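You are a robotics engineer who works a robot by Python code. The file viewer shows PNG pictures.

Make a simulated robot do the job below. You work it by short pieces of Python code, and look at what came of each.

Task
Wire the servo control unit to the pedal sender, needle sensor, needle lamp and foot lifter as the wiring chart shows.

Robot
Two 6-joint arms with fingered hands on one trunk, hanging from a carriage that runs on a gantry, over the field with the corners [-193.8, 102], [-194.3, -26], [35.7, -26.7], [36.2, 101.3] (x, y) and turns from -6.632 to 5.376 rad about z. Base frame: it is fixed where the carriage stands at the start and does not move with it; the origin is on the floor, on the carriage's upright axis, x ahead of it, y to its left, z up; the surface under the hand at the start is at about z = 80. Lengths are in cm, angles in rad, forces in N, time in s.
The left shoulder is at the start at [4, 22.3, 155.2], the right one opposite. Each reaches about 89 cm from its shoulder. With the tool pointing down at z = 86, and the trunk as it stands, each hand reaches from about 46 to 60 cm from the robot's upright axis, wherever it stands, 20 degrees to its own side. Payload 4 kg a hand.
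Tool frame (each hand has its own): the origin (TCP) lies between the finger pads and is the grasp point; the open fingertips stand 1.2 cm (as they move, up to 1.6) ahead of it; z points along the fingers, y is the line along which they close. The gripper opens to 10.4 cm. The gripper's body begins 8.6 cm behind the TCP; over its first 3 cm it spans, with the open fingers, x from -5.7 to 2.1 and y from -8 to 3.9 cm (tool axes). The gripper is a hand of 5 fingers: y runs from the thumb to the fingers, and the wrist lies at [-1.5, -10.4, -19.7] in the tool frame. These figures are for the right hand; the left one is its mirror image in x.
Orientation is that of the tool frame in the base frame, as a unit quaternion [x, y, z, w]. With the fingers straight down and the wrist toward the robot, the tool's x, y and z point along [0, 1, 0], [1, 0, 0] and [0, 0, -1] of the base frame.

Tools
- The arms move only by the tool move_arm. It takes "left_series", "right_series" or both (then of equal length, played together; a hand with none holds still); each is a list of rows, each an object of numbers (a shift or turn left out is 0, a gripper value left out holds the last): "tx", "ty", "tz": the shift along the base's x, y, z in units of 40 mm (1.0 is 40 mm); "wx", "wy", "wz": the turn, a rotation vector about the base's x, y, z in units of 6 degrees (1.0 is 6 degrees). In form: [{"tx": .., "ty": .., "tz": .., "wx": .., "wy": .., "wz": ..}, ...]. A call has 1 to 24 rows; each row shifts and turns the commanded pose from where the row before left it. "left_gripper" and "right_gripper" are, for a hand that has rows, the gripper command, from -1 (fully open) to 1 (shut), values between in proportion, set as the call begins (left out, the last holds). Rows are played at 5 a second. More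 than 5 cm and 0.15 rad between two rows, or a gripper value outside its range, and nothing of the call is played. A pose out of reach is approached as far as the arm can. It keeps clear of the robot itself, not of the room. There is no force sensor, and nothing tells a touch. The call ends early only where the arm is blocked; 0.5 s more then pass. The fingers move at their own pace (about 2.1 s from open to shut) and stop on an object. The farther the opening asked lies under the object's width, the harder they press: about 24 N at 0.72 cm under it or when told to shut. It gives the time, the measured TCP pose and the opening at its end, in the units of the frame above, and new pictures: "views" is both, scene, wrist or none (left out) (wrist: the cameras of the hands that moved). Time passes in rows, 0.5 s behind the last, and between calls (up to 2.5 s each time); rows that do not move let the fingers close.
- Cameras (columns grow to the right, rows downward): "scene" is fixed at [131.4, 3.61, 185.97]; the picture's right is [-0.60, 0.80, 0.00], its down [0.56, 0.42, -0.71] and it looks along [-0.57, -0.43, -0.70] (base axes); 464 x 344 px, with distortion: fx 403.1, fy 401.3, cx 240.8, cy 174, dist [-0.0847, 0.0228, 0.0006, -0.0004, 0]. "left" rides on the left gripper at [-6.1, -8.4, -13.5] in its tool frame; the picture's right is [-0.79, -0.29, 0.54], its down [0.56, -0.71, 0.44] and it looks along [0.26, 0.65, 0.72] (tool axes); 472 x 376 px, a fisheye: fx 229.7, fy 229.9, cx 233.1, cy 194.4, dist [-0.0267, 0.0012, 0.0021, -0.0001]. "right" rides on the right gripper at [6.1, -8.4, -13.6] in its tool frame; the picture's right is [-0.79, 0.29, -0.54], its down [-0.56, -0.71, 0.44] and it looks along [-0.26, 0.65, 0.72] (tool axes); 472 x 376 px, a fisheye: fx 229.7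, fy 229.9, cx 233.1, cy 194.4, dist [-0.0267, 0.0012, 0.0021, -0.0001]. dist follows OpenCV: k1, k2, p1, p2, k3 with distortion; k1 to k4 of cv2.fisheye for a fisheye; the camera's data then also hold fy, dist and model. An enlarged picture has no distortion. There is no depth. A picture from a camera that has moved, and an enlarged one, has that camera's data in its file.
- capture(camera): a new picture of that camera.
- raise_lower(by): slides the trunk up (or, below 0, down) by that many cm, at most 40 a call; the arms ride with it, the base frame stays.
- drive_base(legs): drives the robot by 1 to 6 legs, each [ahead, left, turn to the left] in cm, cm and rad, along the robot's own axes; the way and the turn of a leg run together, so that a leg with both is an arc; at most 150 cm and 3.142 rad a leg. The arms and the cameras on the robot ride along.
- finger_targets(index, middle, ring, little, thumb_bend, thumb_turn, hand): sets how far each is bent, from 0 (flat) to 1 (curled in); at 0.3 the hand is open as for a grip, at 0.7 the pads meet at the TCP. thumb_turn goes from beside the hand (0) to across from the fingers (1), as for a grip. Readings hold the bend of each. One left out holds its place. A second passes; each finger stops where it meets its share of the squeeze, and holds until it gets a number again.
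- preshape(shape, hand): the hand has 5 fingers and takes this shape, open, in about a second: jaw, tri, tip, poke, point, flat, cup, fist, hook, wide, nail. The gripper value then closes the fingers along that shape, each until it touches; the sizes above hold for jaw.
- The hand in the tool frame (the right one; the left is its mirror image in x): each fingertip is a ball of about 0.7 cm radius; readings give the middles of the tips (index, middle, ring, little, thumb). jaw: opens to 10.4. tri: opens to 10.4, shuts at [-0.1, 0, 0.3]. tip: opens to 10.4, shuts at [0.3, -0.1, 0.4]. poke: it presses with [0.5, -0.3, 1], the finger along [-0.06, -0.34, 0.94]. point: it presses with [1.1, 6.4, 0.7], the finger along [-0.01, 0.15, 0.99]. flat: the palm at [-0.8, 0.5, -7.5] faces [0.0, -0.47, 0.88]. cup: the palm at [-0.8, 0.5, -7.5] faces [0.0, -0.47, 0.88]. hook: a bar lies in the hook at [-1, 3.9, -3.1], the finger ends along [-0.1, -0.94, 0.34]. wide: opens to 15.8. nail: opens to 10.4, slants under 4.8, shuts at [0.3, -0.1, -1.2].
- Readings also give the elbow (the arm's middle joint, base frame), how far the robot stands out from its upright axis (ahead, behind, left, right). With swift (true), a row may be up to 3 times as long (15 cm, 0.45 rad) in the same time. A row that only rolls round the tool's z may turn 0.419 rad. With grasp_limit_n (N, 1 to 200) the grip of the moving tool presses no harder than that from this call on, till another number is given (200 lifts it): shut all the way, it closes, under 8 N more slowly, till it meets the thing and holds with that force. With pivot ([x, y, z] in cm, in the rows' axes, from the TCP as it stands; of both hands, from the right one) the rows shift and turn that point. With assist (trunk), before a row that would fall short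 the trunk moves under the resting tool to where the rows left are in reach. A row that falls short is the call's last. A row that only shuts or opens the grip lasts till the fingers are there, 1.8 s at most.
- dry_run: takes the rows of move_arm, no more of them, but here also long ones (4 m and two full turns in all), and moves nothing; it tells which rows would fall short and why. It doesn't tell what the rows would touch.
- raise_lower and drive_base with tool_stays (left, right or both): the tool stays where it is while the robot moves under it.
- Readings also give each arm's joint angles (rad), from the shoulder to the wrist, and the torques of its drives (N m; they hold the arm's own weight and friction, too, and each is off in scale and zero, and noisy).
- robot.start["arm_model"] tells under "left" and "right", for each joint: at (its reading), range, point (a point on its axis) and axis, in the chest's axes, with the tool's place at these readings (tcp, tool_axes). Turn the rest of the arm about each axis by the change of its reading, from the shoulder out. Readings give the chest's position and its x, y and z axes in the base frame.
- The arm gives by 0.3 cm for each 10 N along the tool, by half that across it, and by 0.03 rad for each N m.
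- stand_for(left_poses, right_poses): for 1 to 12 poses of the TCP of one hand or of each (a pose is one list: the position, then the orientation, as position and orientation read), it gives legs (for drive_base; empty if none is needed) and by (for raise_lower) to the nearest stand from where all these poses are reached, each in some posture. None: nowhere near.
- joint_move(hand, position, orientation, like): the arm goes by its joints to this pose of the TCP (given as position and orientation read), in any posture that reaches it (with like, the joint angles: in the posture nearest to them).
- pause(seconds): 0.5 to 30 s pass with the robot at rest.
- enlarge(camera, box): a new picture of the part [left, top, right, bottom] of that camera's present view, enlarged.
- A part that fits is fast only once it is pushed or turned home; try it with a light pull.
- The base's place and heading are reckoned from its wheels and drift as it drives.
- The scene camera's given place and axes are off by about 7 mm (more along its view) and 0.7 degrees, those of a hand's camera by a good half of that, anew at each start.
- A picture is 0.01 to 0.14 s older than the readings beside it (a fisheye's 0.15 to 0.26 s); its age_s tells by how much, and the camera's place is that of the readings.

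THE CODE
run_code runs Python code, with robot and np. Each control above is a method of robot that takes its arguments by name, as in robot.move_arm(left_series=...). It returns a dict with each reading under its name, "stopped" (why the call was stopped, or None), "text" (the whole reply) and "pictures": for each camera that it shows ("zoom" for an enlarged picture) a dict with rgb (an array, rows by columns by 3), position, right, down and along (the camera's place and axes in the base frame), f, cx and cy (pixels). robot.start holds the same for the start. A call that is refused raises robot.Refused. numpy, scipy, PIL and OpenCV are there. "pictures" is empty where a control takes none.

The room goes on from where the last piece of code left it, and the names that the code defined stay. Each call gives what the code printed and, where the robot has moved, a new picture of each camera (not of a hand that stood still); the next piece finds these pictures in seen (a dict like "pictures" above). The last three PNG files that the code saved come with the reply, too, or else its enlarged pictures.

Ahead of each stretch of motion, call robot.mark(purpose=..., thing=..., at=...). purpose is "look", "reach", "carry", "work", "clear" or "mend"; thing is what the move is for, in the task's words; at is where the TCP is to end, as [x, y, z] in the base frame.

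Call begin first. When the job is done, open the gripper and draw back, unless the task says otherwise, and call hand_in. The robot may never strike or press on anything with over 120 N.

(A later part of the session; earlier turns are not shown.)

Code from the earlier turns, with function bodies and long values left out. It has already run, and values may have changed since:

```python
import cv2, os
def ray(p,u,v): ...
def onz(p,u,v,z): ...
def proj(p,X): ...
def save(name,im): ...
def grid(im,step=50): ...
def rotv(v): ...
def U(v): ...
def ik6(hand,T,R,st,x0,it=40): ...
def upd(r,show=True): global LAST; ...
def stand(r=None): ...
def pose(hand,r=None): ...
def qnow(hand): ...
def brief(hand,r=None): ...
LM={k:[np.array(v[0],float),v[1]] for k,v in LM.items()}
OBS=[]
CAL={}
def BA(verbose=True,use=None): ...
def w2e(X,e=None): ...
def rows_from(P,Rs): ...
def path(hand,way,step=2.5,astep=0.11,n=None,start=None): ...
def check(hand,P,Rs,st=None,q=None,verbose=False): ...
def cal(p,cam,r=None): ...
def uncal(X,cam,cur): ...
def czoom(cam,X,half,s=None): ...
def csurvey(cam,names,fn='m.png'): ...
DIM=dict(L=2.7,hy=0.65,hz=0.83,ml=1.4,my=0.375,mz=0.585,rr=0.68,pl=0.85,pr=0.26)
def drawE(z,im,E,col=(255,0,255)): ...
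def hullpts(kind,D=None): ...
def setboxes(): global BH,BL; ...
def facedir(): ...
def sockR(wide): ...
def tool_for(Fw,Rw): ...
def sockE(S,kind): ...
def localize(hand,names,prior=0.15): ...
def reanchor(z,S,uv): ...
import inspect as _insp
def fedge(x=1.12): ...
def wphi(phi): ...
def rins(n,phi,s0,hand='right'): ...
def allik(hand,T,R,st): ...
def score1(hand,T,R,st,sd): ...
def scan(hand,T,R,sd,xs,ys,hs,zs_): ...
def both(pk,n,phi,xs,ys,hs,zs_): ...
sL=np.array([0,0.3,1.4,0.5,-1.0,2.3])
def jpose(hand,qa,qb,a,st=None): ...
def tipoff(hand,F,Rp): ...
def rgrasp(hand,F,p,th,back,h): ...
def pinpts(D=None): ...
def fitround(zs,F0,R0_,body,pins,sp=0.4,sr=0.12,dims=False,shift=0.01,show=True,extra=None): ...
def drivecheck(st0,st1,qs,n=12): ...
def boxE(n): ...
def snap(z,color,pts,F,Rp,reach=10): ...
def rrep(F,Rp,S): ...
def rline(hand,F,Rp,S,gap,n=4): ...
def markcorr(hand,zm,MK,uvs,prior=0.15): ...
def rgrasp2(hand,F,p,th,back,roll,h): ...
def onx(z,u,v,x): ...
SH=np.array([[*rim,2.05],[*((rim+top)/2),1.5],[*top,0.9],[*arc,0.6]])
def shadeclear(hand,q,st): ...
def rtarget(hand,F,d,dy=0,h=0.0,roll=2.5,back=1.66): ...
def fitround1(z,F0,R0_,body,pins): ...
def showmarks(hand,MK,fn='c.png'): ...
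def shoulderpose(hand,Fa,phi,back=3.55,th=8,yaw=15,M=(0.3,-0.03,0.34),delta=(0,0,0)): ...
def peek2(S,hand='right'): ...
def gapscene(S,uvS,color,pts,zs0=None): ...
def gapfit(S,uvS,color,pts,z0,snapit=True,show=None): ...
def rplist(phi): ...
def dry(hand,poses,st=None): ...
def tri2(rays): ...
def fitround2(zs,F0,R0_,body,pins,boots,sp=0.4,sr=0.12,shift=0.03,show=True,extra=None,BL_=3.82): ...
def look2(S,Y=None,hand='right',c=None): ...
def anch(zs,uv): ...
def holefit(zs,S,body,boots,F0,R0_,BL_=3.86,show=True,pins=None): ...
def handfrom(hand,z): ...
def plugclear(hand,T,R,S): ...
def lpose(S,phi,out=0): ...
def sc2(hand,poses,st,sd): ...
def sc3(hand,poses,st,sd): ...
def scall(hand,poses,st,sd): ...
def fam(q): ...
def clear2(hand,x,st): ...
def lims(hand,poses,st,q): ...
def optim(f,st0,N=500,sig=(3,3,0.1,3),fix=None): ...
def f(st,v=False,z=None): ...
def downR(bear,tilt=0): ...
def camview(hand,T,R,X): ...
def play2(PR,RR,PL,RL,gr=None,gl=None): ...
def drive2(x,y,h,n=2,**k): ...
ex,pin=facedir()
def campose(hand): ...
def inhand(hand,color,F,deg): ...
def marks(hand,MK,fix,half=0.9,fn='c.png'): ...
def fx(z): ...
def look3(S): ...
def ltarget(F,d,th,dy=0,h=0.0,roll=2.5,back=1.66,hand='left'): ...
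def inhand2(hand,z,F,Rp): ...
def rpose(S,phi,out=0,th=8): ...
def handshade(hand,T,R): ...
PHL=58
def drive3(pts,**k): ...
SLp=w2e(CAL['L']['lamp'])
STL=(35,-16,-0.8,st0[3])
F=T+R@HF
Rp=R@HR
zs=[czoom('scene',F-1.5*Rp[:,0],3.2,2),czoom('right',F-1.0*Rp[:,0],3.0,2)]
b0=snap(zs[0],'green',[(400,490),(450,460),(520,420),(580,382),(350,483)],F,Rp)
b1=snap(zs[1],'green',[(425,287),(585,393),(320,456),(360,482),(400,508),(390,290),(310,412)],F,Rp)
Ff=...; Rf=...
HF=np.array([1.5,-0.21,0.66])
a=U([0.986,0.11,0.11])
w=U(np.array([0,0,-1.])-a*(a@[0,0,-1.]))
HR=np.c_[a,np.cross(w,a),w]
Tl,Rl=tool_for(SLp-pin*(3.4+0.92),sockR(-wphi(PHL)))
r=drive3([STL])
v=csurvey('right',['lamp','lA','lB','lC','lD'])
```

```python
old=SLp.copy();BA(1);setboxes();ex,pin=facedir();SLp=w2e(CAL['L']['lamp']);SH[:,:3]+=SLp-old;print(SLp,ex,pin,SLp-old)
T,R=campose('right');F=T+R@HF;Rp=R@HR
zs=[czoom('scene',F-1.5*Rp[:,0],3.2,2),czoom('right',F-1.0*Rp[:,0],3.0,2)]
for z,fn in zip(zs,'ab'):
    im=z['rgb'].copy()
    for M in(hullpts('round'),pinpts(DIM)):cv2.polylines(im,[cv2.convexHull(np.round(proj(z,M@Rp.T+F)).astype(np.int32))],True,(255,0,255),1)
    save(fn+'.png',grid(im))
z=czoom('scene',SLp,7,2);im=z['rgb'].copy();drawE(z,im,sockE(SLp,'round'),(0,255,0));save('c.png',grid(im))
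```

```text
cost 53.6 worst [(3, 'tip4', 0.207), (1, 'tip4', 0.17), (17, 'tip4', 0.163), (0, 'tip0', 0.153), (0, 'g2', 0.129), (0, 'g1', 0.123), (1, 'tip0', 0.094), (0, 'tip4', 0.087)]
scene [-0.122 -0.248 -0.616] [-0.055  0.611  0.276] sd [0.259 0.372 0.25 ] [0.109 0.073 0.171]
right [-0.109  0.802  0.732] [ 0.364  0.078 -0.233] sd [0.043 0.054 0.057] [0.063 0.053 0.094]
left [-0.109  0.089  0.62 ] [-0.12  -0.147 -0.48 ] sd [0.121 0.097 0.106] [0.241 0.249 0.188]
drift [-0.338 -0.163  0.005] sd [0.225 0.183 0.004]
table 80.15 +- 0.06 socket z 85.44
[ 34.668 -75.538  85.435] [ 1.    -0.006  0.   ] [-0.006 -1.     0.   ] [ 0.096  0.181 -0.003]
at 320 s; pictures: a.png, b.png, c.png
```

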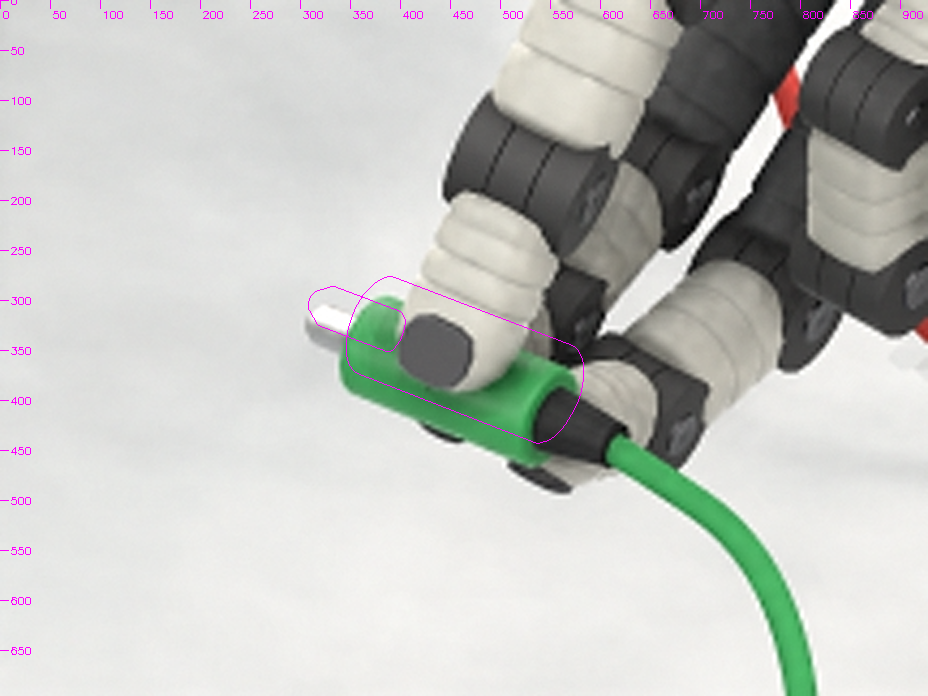

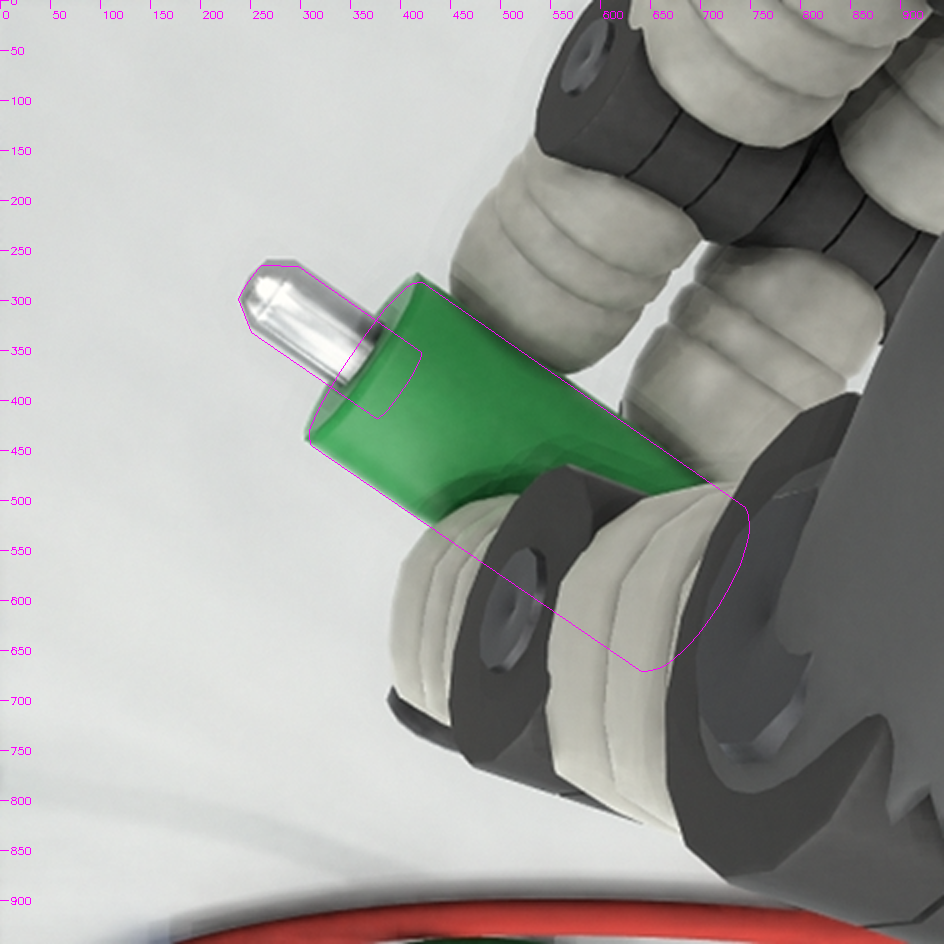

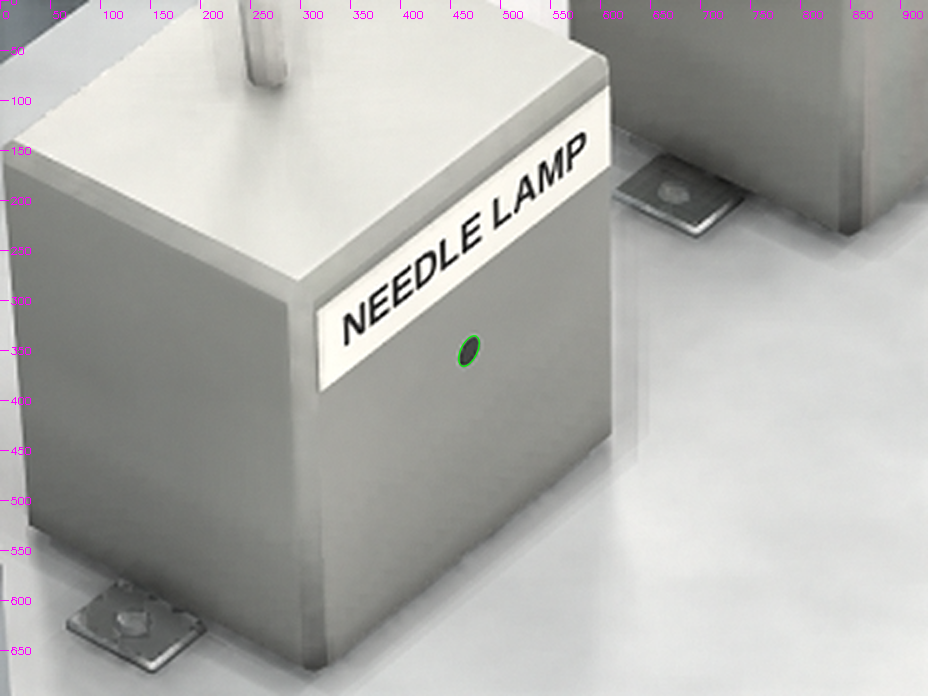

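```python
Tl,Rl=tool_for(SLp-pin*(3.2+0.92),sockR(-wphi(PHL)));T,R=pose('right')
P,Rs=path('right',[((Tl+[0.1,3.5,0.5]),Rl),(Tl,Rl)],step=1.6,astep=0.06);qe=check('right',P,Rs)
print(shadeclear('right',qe,stand()),[handshade('right',a,b) for a,b in zip(P,Rs)]);print(robot.dry_run(right_series=rows_from(P,Rs))['text'][:30])
robot.mark(purpose='carry',thing='green lead plug to the needle lamp socket',at=[float(x) for x in Tl.round(1)])
upd(robot.move_arm(right_series=rows_from(P,Rs)+[dict(tx=0.)]*2));brief('right')
zs=look2(SLp,c=0.3*ex)
```

```text
rows 8 margin 0.46 sv 8.1 clear 4.2 shade max dq 0.04 end q [-0.367  0.483  1.777  0.576 -1.011  2.422]
(4.1, 18) [7.1, 6.7, 6.3, 5.9, 5.5, 5.2, 4.9, 4.8, 4.9]
every row is in reach
right fi
t 322.0 pos [34.09, -69.93, 85.28] open 0.27 q [-0.367  0.482  1.778  0.574 -1.016  2.423] chest [34.91, -16.12, 142.84] stopped None
 tips [[0.63, 0.87, 0.4], [-0.95, 0.85, 0.41], [-2.75, -0.38, -6.58], [-4.28, -0.72, -7.02], [-0.01, -1.39, 0.38]] bend [0.68, 0.69, 1.0, 1.0, 0.69, 1.0] tau [3.8, 4.66, 0.93, 5.59, -0.97, 0.41, -0.07]
at 322 s; pictures: scene, right, a.png, b.png
```

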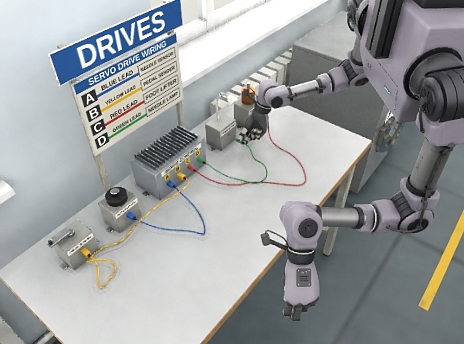

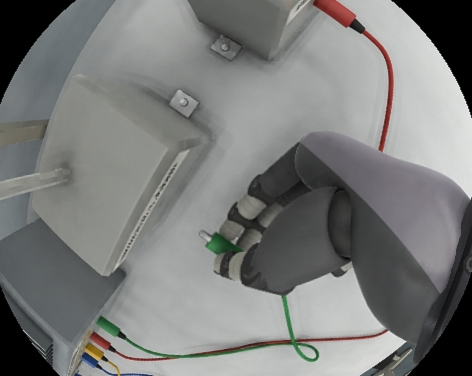

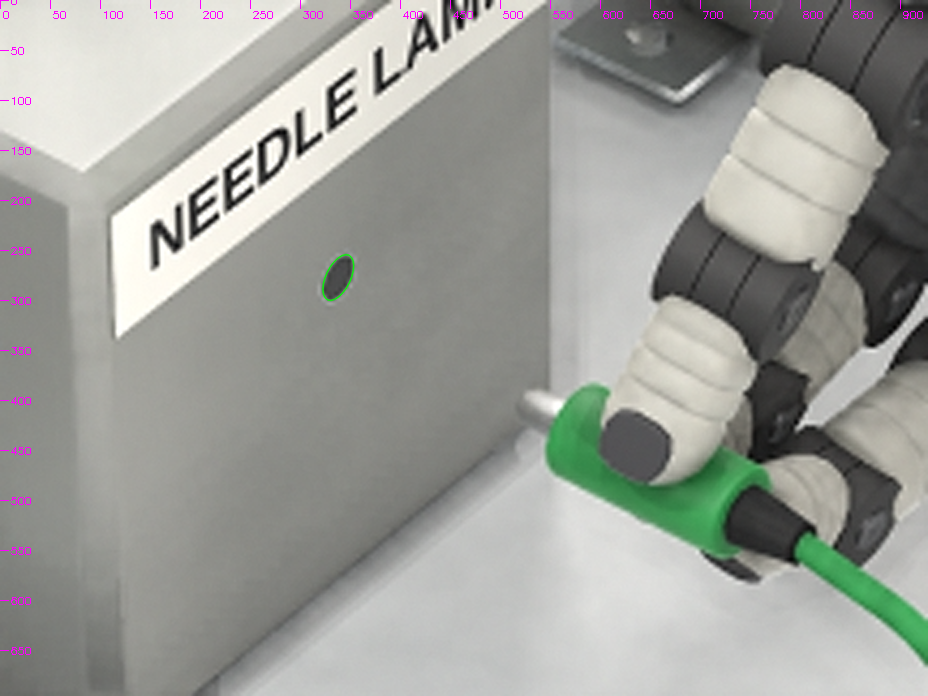

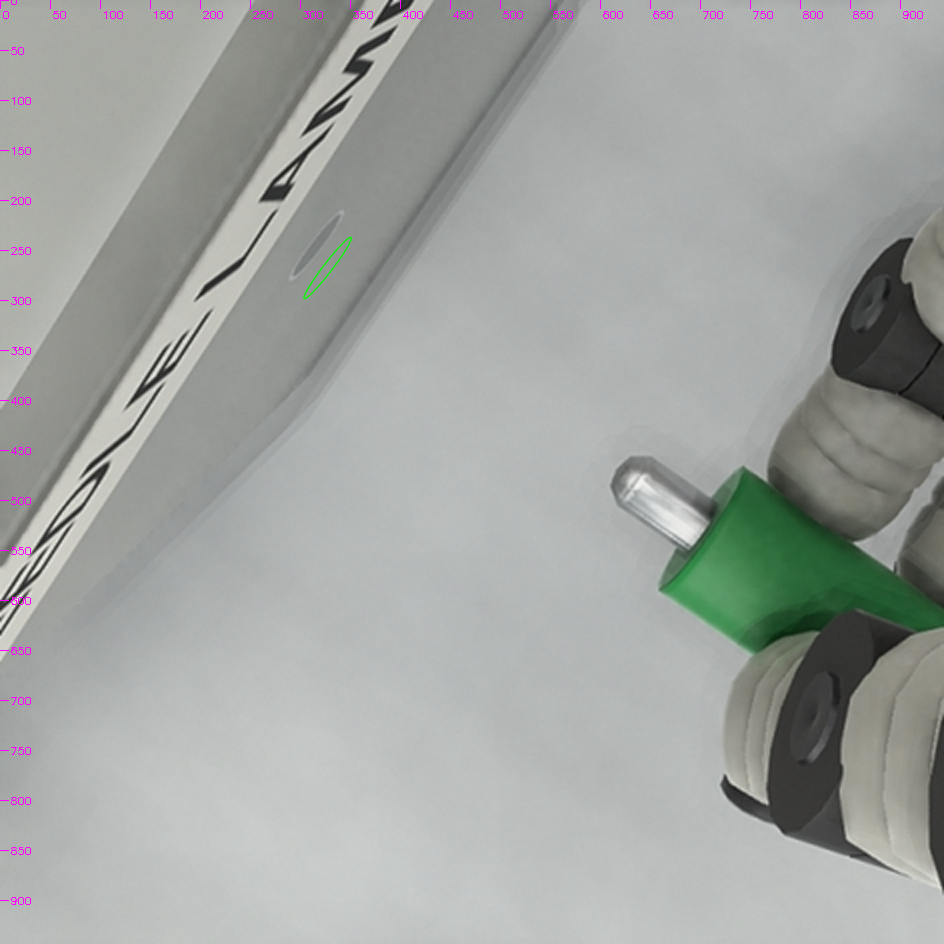

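```python
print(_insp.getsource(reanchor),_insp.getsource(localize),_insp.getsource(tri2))
zh=czoom('right',SLp,1.2,2);im=zh['rgb'].copy();drawE(zh,im,sockE(SLp,'round'),(0,255,0));save('a.png',grid(im))
zc=czoom('scene',SLp,1.2,2);im=zc['rgb'].copy();drawE(zc,im,sockE(SLp,'round'),(0,255,0));save('b.png',grid(im));print(proj(zh,SLp),proj(zc,SLp),zh['position'])
```

```text
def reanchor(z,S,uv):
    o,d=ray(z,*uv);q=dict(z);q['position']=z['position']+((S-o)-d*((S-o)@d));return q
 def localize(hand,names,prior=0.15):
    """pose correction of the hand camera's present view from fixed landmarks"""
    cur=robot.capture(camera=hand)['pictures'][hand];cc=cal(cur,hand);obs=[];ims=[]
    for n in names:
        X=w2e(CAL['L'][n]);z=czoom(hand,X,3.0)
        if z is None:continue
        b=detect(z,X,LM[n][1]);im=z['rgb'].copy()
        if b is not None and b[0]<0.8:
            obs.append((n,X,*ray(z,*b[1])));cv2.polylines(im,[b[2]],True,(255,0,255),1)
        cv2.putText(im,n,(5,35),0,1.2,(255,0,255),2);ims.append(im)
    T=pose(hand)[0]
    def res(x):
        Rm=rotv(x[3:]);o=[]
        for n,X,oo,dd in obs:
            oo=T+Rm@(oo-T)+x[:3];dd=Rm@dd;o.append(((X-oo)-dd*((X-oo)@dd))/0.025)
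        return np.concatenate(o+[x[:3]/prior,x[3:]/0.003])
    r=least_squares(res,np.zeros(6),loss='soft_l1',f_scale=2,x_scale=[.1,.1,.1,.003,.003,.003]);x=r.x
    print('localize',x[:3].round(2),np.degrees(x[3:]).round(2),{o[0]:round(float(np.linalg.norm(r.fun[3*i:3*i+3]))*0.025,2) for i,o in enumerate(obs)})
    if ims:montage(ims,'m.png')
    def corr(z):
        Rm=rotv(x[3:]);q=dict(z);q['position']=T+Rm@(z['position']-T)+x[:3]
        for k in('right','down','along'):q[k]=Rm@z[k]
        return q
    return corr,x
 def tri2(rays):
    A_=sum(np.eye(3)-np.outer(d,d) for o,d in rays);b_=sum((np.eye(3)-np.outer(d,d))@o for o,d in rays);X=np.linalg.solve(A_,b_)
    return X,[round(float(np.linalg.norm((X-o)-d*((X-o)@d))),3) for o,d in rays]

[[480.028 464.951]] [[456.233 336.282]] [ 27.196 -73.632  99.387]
at 322 s; pictures: a.png, b.png
```

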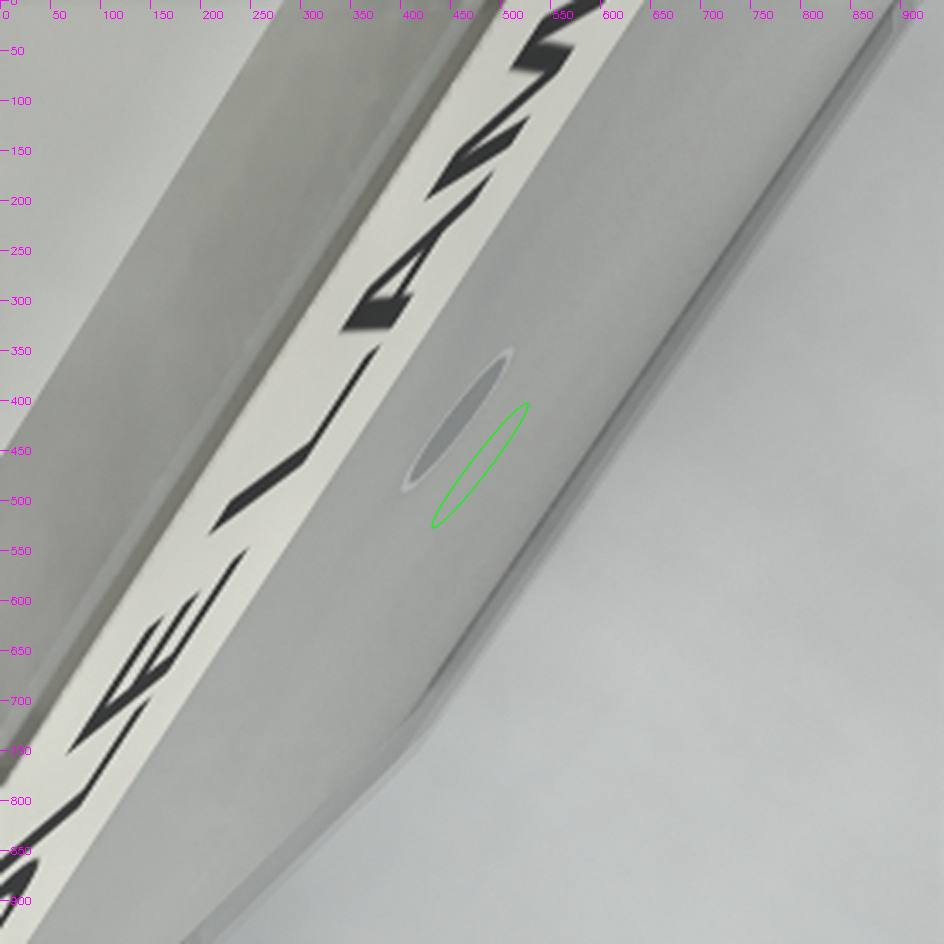

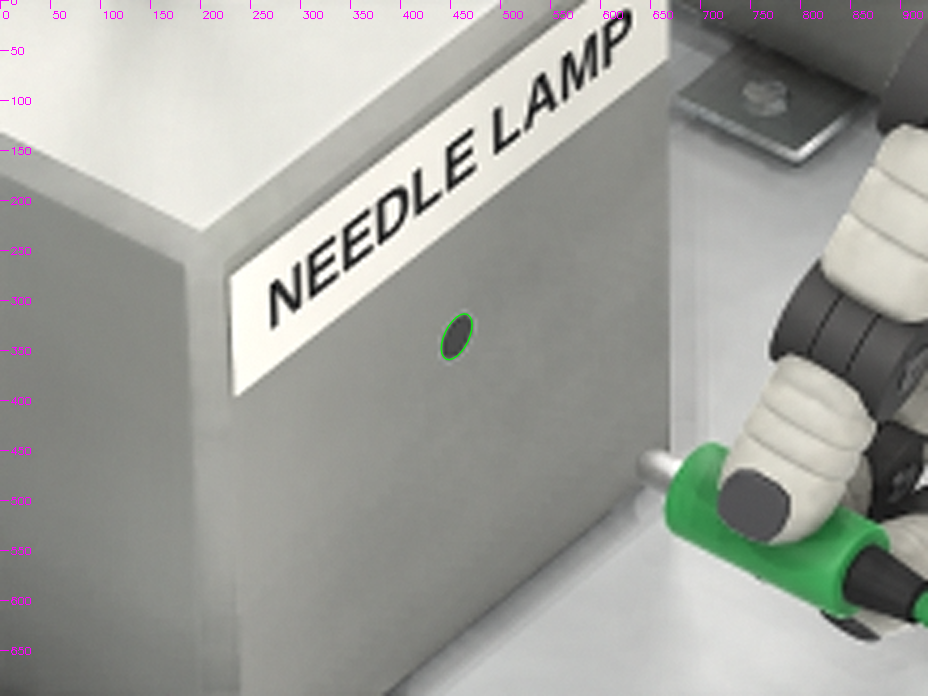

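```python
X,e=tri2([ray(zc,457,336.5),ray(zh,458.5,420)]);print(X,e,X-SLp)
S=X.copy()
dsc=reanchor(zc,S,(457,336.5))['position']-zc['position'];dh=reanchor(zh,S,(458.5,420))['position']-zh['position'];print(dsc,dh)
def sh(z,d):q=dict(z);q['position']=z['position']+d;return q
T,R=campose('right');F=T+R@HF;Rp=R@HR
zs=[sh(czoom('scene',F-1.3*Rp[:,0],2.0,2),dsc),sh(czoom('right',F-0.5*Rp[:,0],2.0,2),dh)]
for z,fn in zip(zs,'ab'):
    im=z['rgb'].copy()
    for M in(hullpts('round'),pinpts(DIM)):cv2.polylines(im,[cv2.convexHull(np.round(proj(z,M@Rp.T+F)).astype(np.int32))],True,(255,0,255),1)
    save(fn+'.png',grid(im))
rrep(F,Rp,S)
```

```text
[ 34.569 -75.68   85.335] [0.061, 0.061] [-0.099 -0.142 -0.1  ]
[ 0.023 -0.053  0.02 ] [-0.023  0.053 -0.02 ]
tip-socket (ex,in,up) [ 0.14 -3.26  0.09] axis deg (ex,up) [ 0.  -0.1]
at 322 s; pictures: a.png, b.png
```

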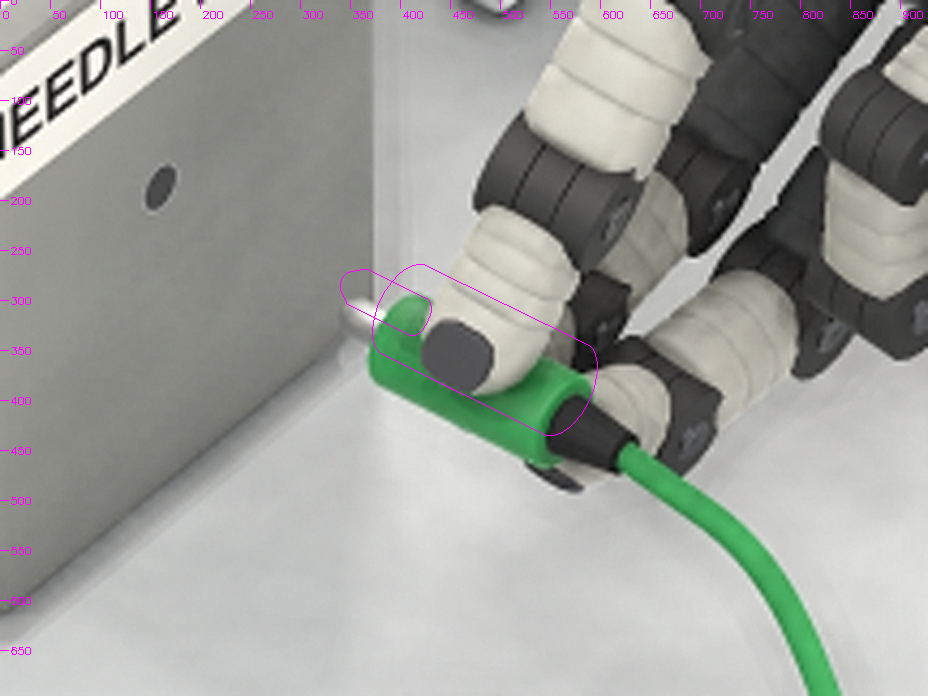

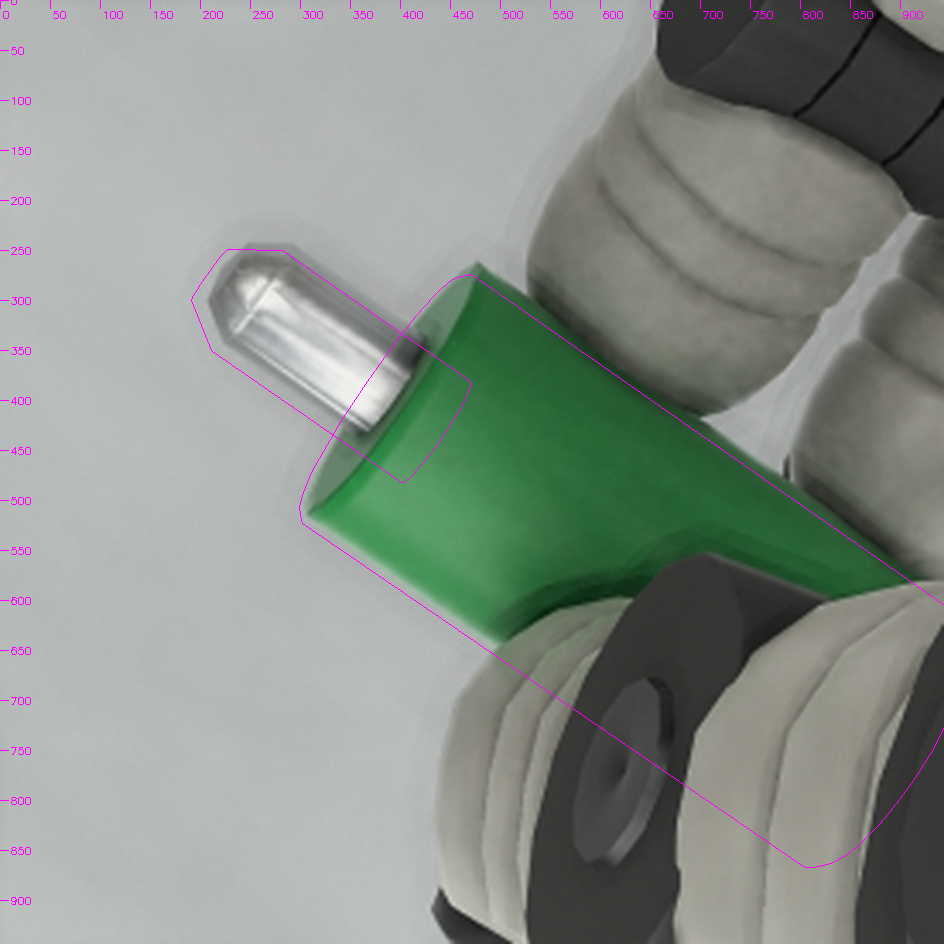

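```python
F1=F+0.38*U(F-zs[1]['position'])
b0=snap(zs[0],'green',[(390,389),(420,404),(460,424),(500,445),(525,459),(371,350),(382,322),(398,302),(415,296),(550,364),(570,374)],F1,Rp,reach=7)
b1=snap(zs[1],'green',[(500,281),(520,294),(725,432),(760,456),(330,531),(380,562),(430,594),(480,626)],F1,Rp)
Ff,Rf=fitround2(zs,F1,Rp,[b0,b1],[[(345,312),(362,300),(362,334)],[(207,298),(245,243),(288,244),(350,287),(400,320),(223,345),(280,385),(335,420)]],[(626,457),None],BL_=3.85,shift=0.02,extra=sockE(S,'round'))
rrep(Ff,Rf,S);h=inhand2('right',zs[1],Ff,Rf)
```

```text
F [ 34.865 -71.433  85.088] axis [-0.019 -1.     0.024] sd [0.02 0.02 0.03] [0.4 0.3] res [ 1  1  0  0  0  1  0  1  0  0  0 -3 -2 -2  0  0  1  1  1  1  1  1  1  1 -1  1  0 -1  0  0  1  0] boot 3.81 shift [ 0.01  0.01 -0.01 -0.01]
tip-socket (ex,in,up) [ 0.26 -3.33 -0.23] axis deg (ex,up) [-0.8  1.4]
in hand [ 1.43 -0.03  0.96] [0.992 0.096 0.085]
at 322 s; pictures: f0.png, f1.png
```

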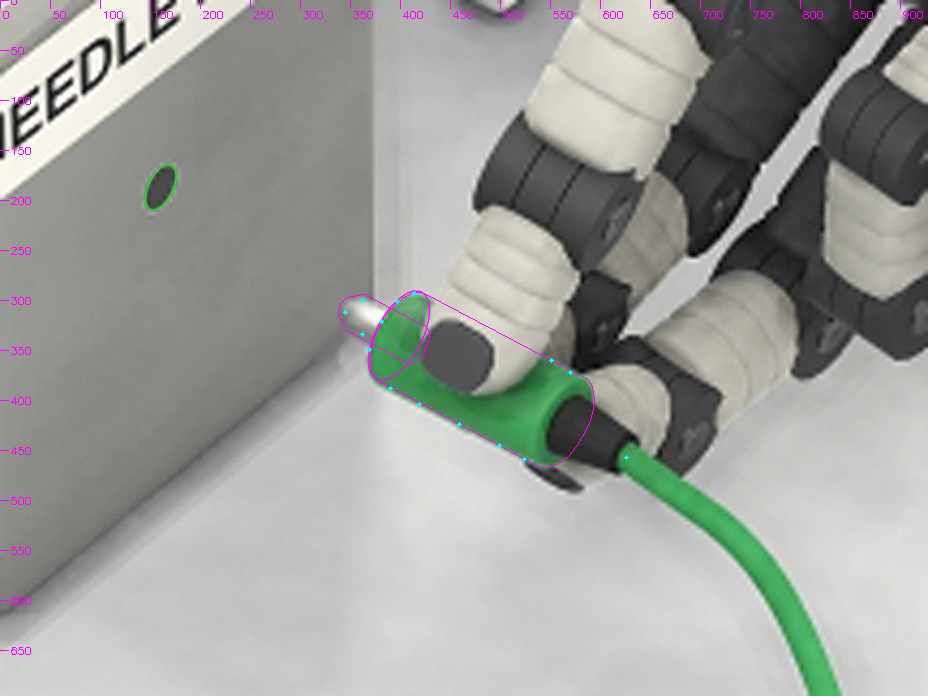

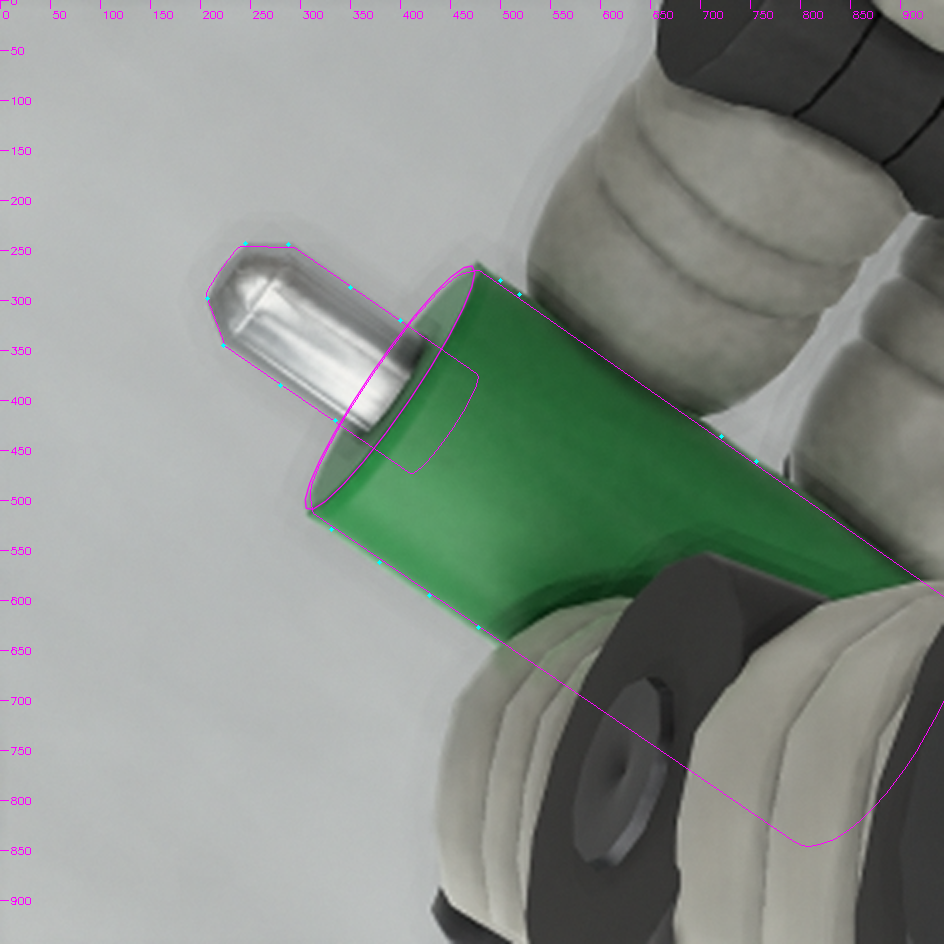

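```python
cur=sh(cal(robot.capture(camera='right')['pictures']['right'],'right'),dh)
MK0=[onz(cur,190,117,80.4),onz(cur,230,59,80.4),onz(cur,118,333,85.4),onz(cur,196,141,90.0)]
print(np.round(MK0,2))
zm0=marks('right',MK0,lambda z:sh(z,dh),half=1.0)
```

```text
[[ 29.24 -78.43  80.4 ]
 [ 23.22 -78.62  80.4 ]
 [ 52.67 -73.03  85.4 ]
 [ 28.88 -75.18  90.  ]]
[234.3 238.9]
[232.1 236.1]
[242.2 228.4]
[232.2 244.9]
at 322 s; pictures: c.png
```

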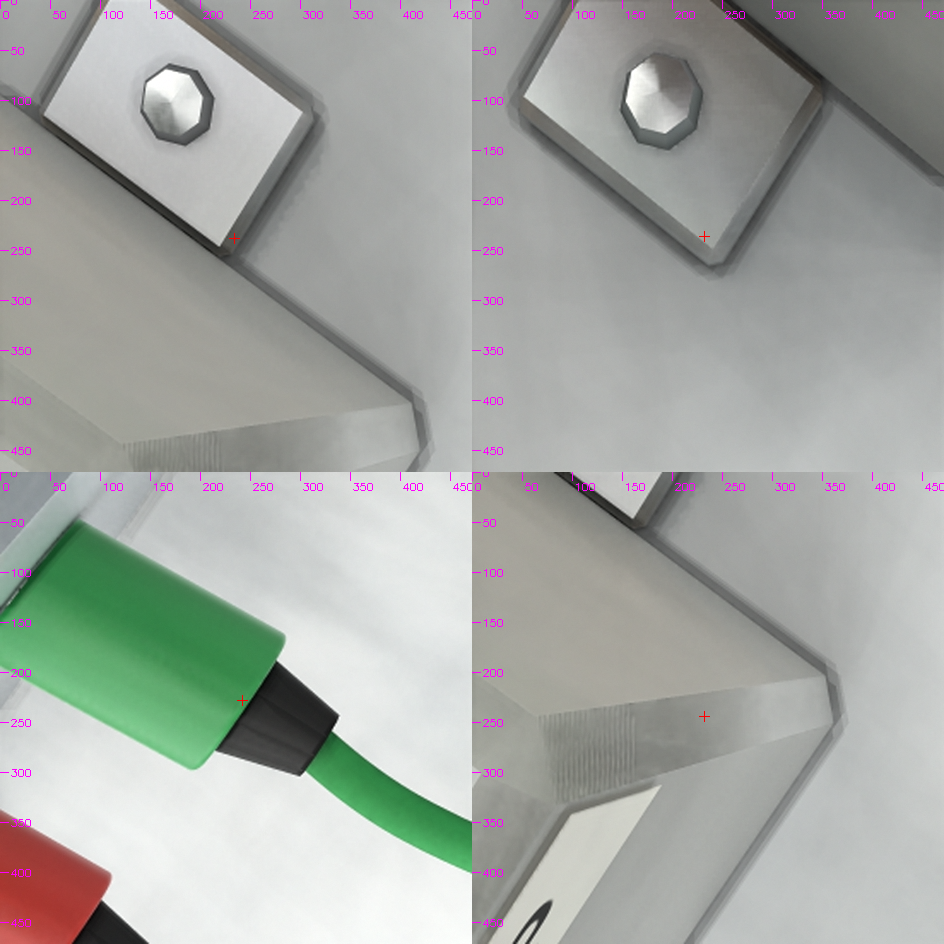

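```python
TC=[np.array([S[0]-4.5,S[1]-0.4,90.]),np.array([S[0]+4.5,S[1]-0.4,90.])]
zh2=[sh(czoom('right',m,0.9),dh) for m in TC];zs2=[sh(czoom('scene',m,1.0),dsc) for m in TC]
save('c.png',np.vstack([np.hstack([grid(z['rgb']) for z in zh2])[:,:928],np.hstack([grid(z['rgb']) for z in zs2])]))
print([z['rgb'].shape for z in zh2+zs2])
print(tri2([ray(zm0[1],241,249),ray(sh(zc,dsc),795,152)]))
```

```text
[(472, 472, 3), (472, 472, 3), (348, 464, 3), (348, 464, 3)]
(array([ 23.192, -78.577,  80.073]), [0.009, 0.009])
at 322 s; pictures: c.png
```

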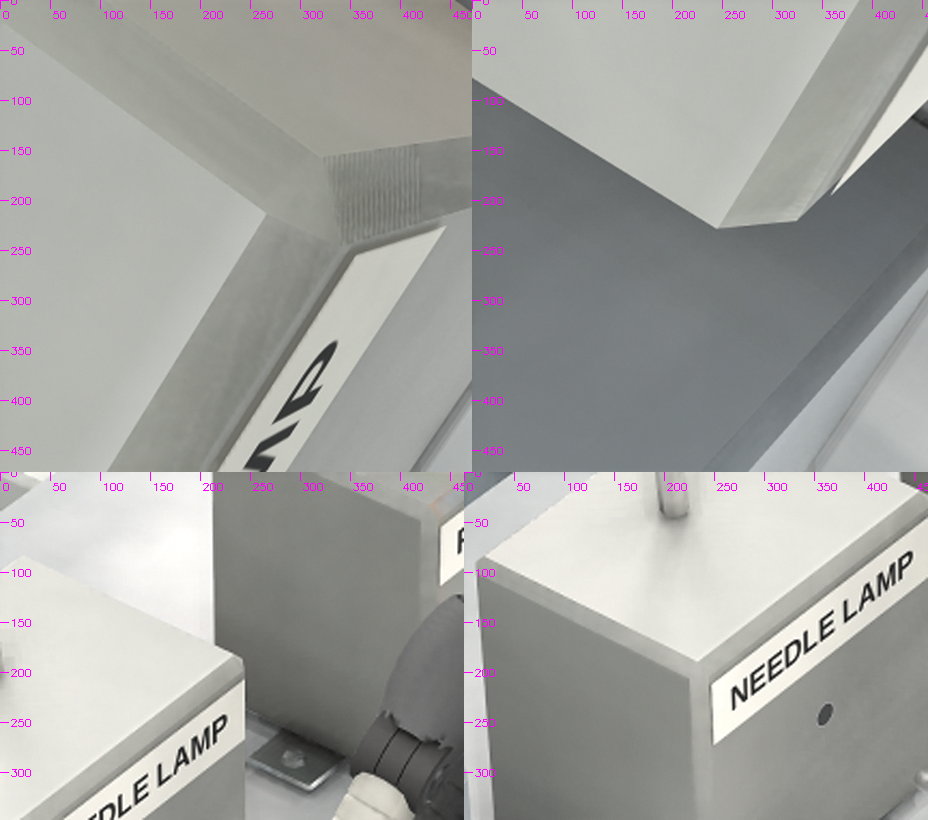

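```python
m1,e1=tri2([ray(zh2[0],268,212),ray(zs2[0],229,182)]);m2,e2=tri2([ray(zh2[1],245,228),ray(zs2[1],233,189)]);print(m1,e1,m2,e2)
def onray(z,uv,X):o,d=ray(z,*uv);return o+d*((X-o)@d)
MK=[onz(zm0[0],302,110,80.12),onz(zm0[1],241,249,80.1),onray(zh2[0],(268,212),m1),onray(zh2[1],(245,228),m2)];print(np.round(MK,2))
T,R=pose('right');tip=Ff+Rf[:,0]*DIM['pl'];w=np.cross(Rf[:,0],pin);d=S-pin*0.42-tip
q,_=ik6('right',T+d,rotv(w)@R,stand(),qnow('right'));print(q,shadeclear('right',q,stand()),handshade('right',T+d,rotv(w)@R))
robot.mark(purpose='carry',thing='green lead plug to the needle lamp socket',at=[float(x) for x in (T+d).round(1)])
fr=[0.22,0.3,0.28,0.2]
rows=[dict(tx=float(d[0]*f/4),ty=float(d[1]*f/4),tz=float(d[2]*f/4),wx=float(np.degrees(w[0])*f/6),wy=float(np.degrees(w[1])*f/6),wz=float(np.degrees(w[2])*f/6)) for f in fr]+[dict(tx=0.)]*2
upd(robot.move_arm(right_series=rows,pivot=[float(x) for x in tip-T],right_gripper=1.0,grasp_limit_n=24));brief('right')
Rn=rotv(w)@Rf;Fn=S-pin*0.42-Rn[:,0]*DIM['pl']
zm=marks('right',MK,lambda z:sh(z,dh),half=0.9)
z0=sh(czoom('scene',Fn-1.0*Rn[:,0],2.0,2),dsc);im=z0['rgb'].copy()
for M in(hullpts('round'),pinpts(DIM)):cv2.polylines(im,[cv2.convexHull(np.round(proj(z0,M@Rn.T+Fn)).astype(np.int32))],True,(255,0,255),1)
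drawE(z0,im,sockE(S,'round'),(0,255,0));save('a.png',grid(im))
z1=sh(czoom('right',Fn-0.5*Rn[:,0],2.0,2),dh);save('b.png',grid(z1['rgb']))
```

```text
[ 29.925 -76.128  89.763] [0.068, 0.068] [ 39.256 -76.103  89.854] [0.0, 0.0]
[[ 27.8  -78.6   80.12]
 [ 23.19 -78.56  80.1 ]
 [ 29.9  -76.07  89.74]
 [ 39.26 -76.1   89.85]]
[-0.292  0.538  1.698  0.677 -1.037  2.369] (4.4, 17) 4.8
t 323.5 pos [33.8, -72.77, 85.84] open 0.29 q [-0.3    0.543  1.712  0.67  -1.037  2.386] chest [34.91, -16.13, 142.84] stopped None
 tips [[0.63, 0.87, 0.4], [-1.05, 0.7, 0.44], [-2.73, -0.41, -6.48], [-4.28, -0.72, -7.02], [-0.07, -1.3, 0.49]] bend [0.69, 0.7, 1.0, 1.0, 0.68, 1.0] tau [5.06, 4.88, 0.93, 5.31, -0.93, 0.6, -0.08]
[232.9 232.9]
[225.9 239.1]
[225.5 236.5]
[239.  226.3]
at 324 s; pictures: scene, right, c.png, a.png, b.png
```

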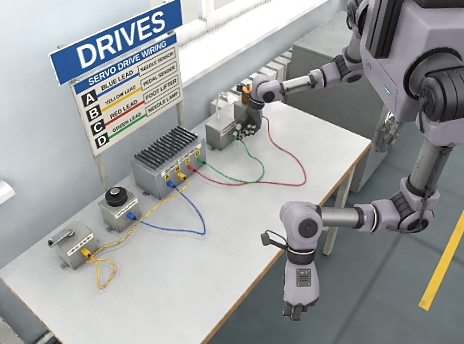

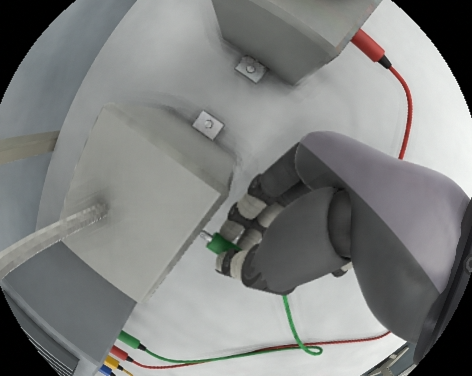

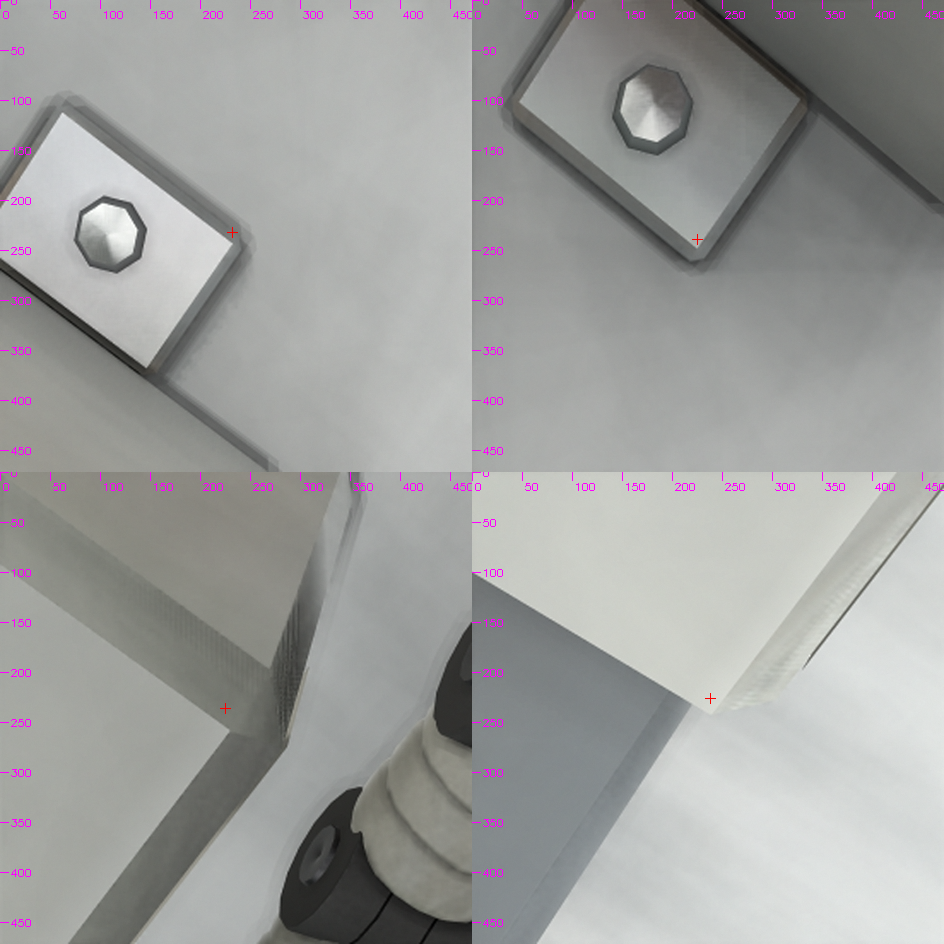

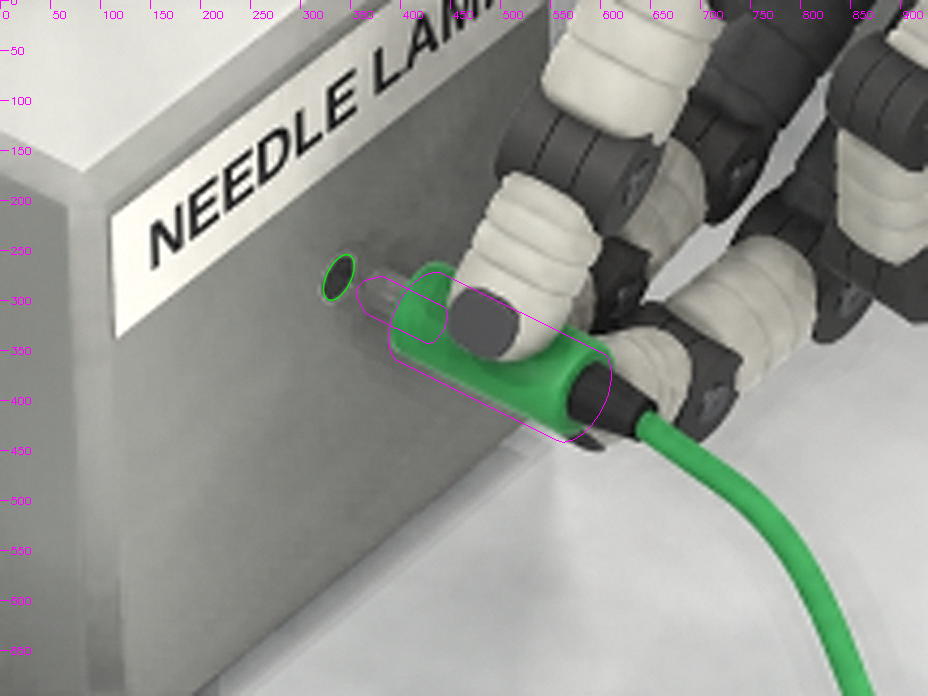

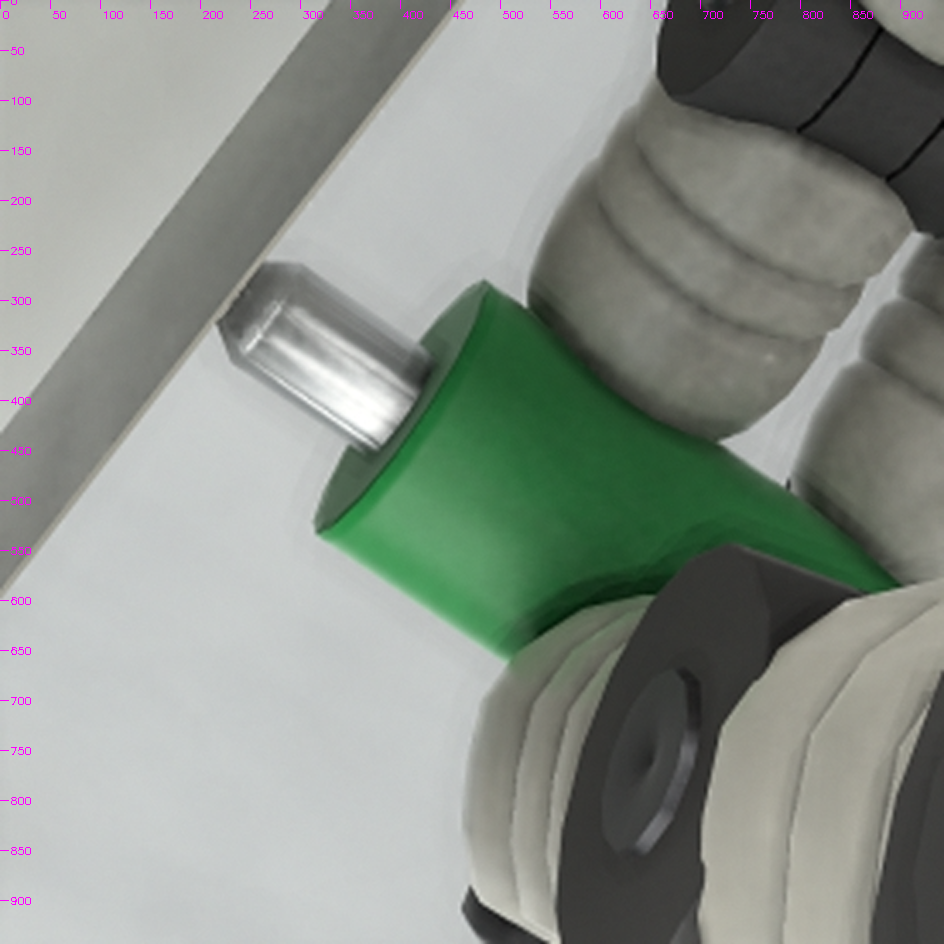

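```python
c1=markcorr('right',zm,MK,[(233,242),(226,248),(232,259),(239,242)])
zs=[sh(czoom('scene',Fn-1.0*Rn[:,0],2.0,2),dsc),c1(sh(czoom('right',Fn-0.5*Rn[:,0],2.0,2),dh))]
print(np.abs(zs[1]['rgb'].astype(float)-z1['rgb']).mean(),np.abs(zs[0]['rgb'].astype(float)-z0['rgb']).mean())
b0=snap(zs[0],'green',[(410,357),(440,372),(480,393),(520,414),(545,426),(393,322),(403,292),(418,269),(436,262),(577,328),(595,338)],Fn,Rn,reach=7)
b1=snap(zs[1],'green',[(502,293),(520,304),(740,458),(775,481),(340,547),(390,580),(440,613),(490,646)],Fn,Rn)
Ff,Rf=fitround2(zs,Fn,Rn,[b0,b1],[[],[(217,322),(262,262),(301,263),(360,302),(410,335),(234,366),(290,404),(342,439)]],[(644,423),None],BL_=3.83,shift=0.02,extra=sockE(S,'round'))
rrep(Ff,Rf,S);h=inhand2('right',zs[1],Ff,Rf)
```

```text
marks [-0.08 -0.07 -0.04] [ 0.14 -0.01  0.05] [0.002 0.01  0.024 0.012]
3.569641820477832 0.8107907253269917
F [ 34.438 -74.375  85.41 ] axis [-0.013 -1.     0.014] sd [0.02 0.02 0.03] [0.4 0.3] res [ 1  1  0  0  0  0  0  0  0  1  1  0 -1  1  1  1  1  1  1  1  1 -1  0  0  1  1  1  1  0] boot 3.82 shift [-0.02  0.01  0.02 -0.01]
tip-socket (ex,in,up) [-0.15 -0.38  0.09] axis deg (ex,up) [-0.4  0.8]
in hand [ 1.38 -0.02  0.97] [0.993 0.09  0.078]
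at 324 s; pictures: f0.png, f1.png
```

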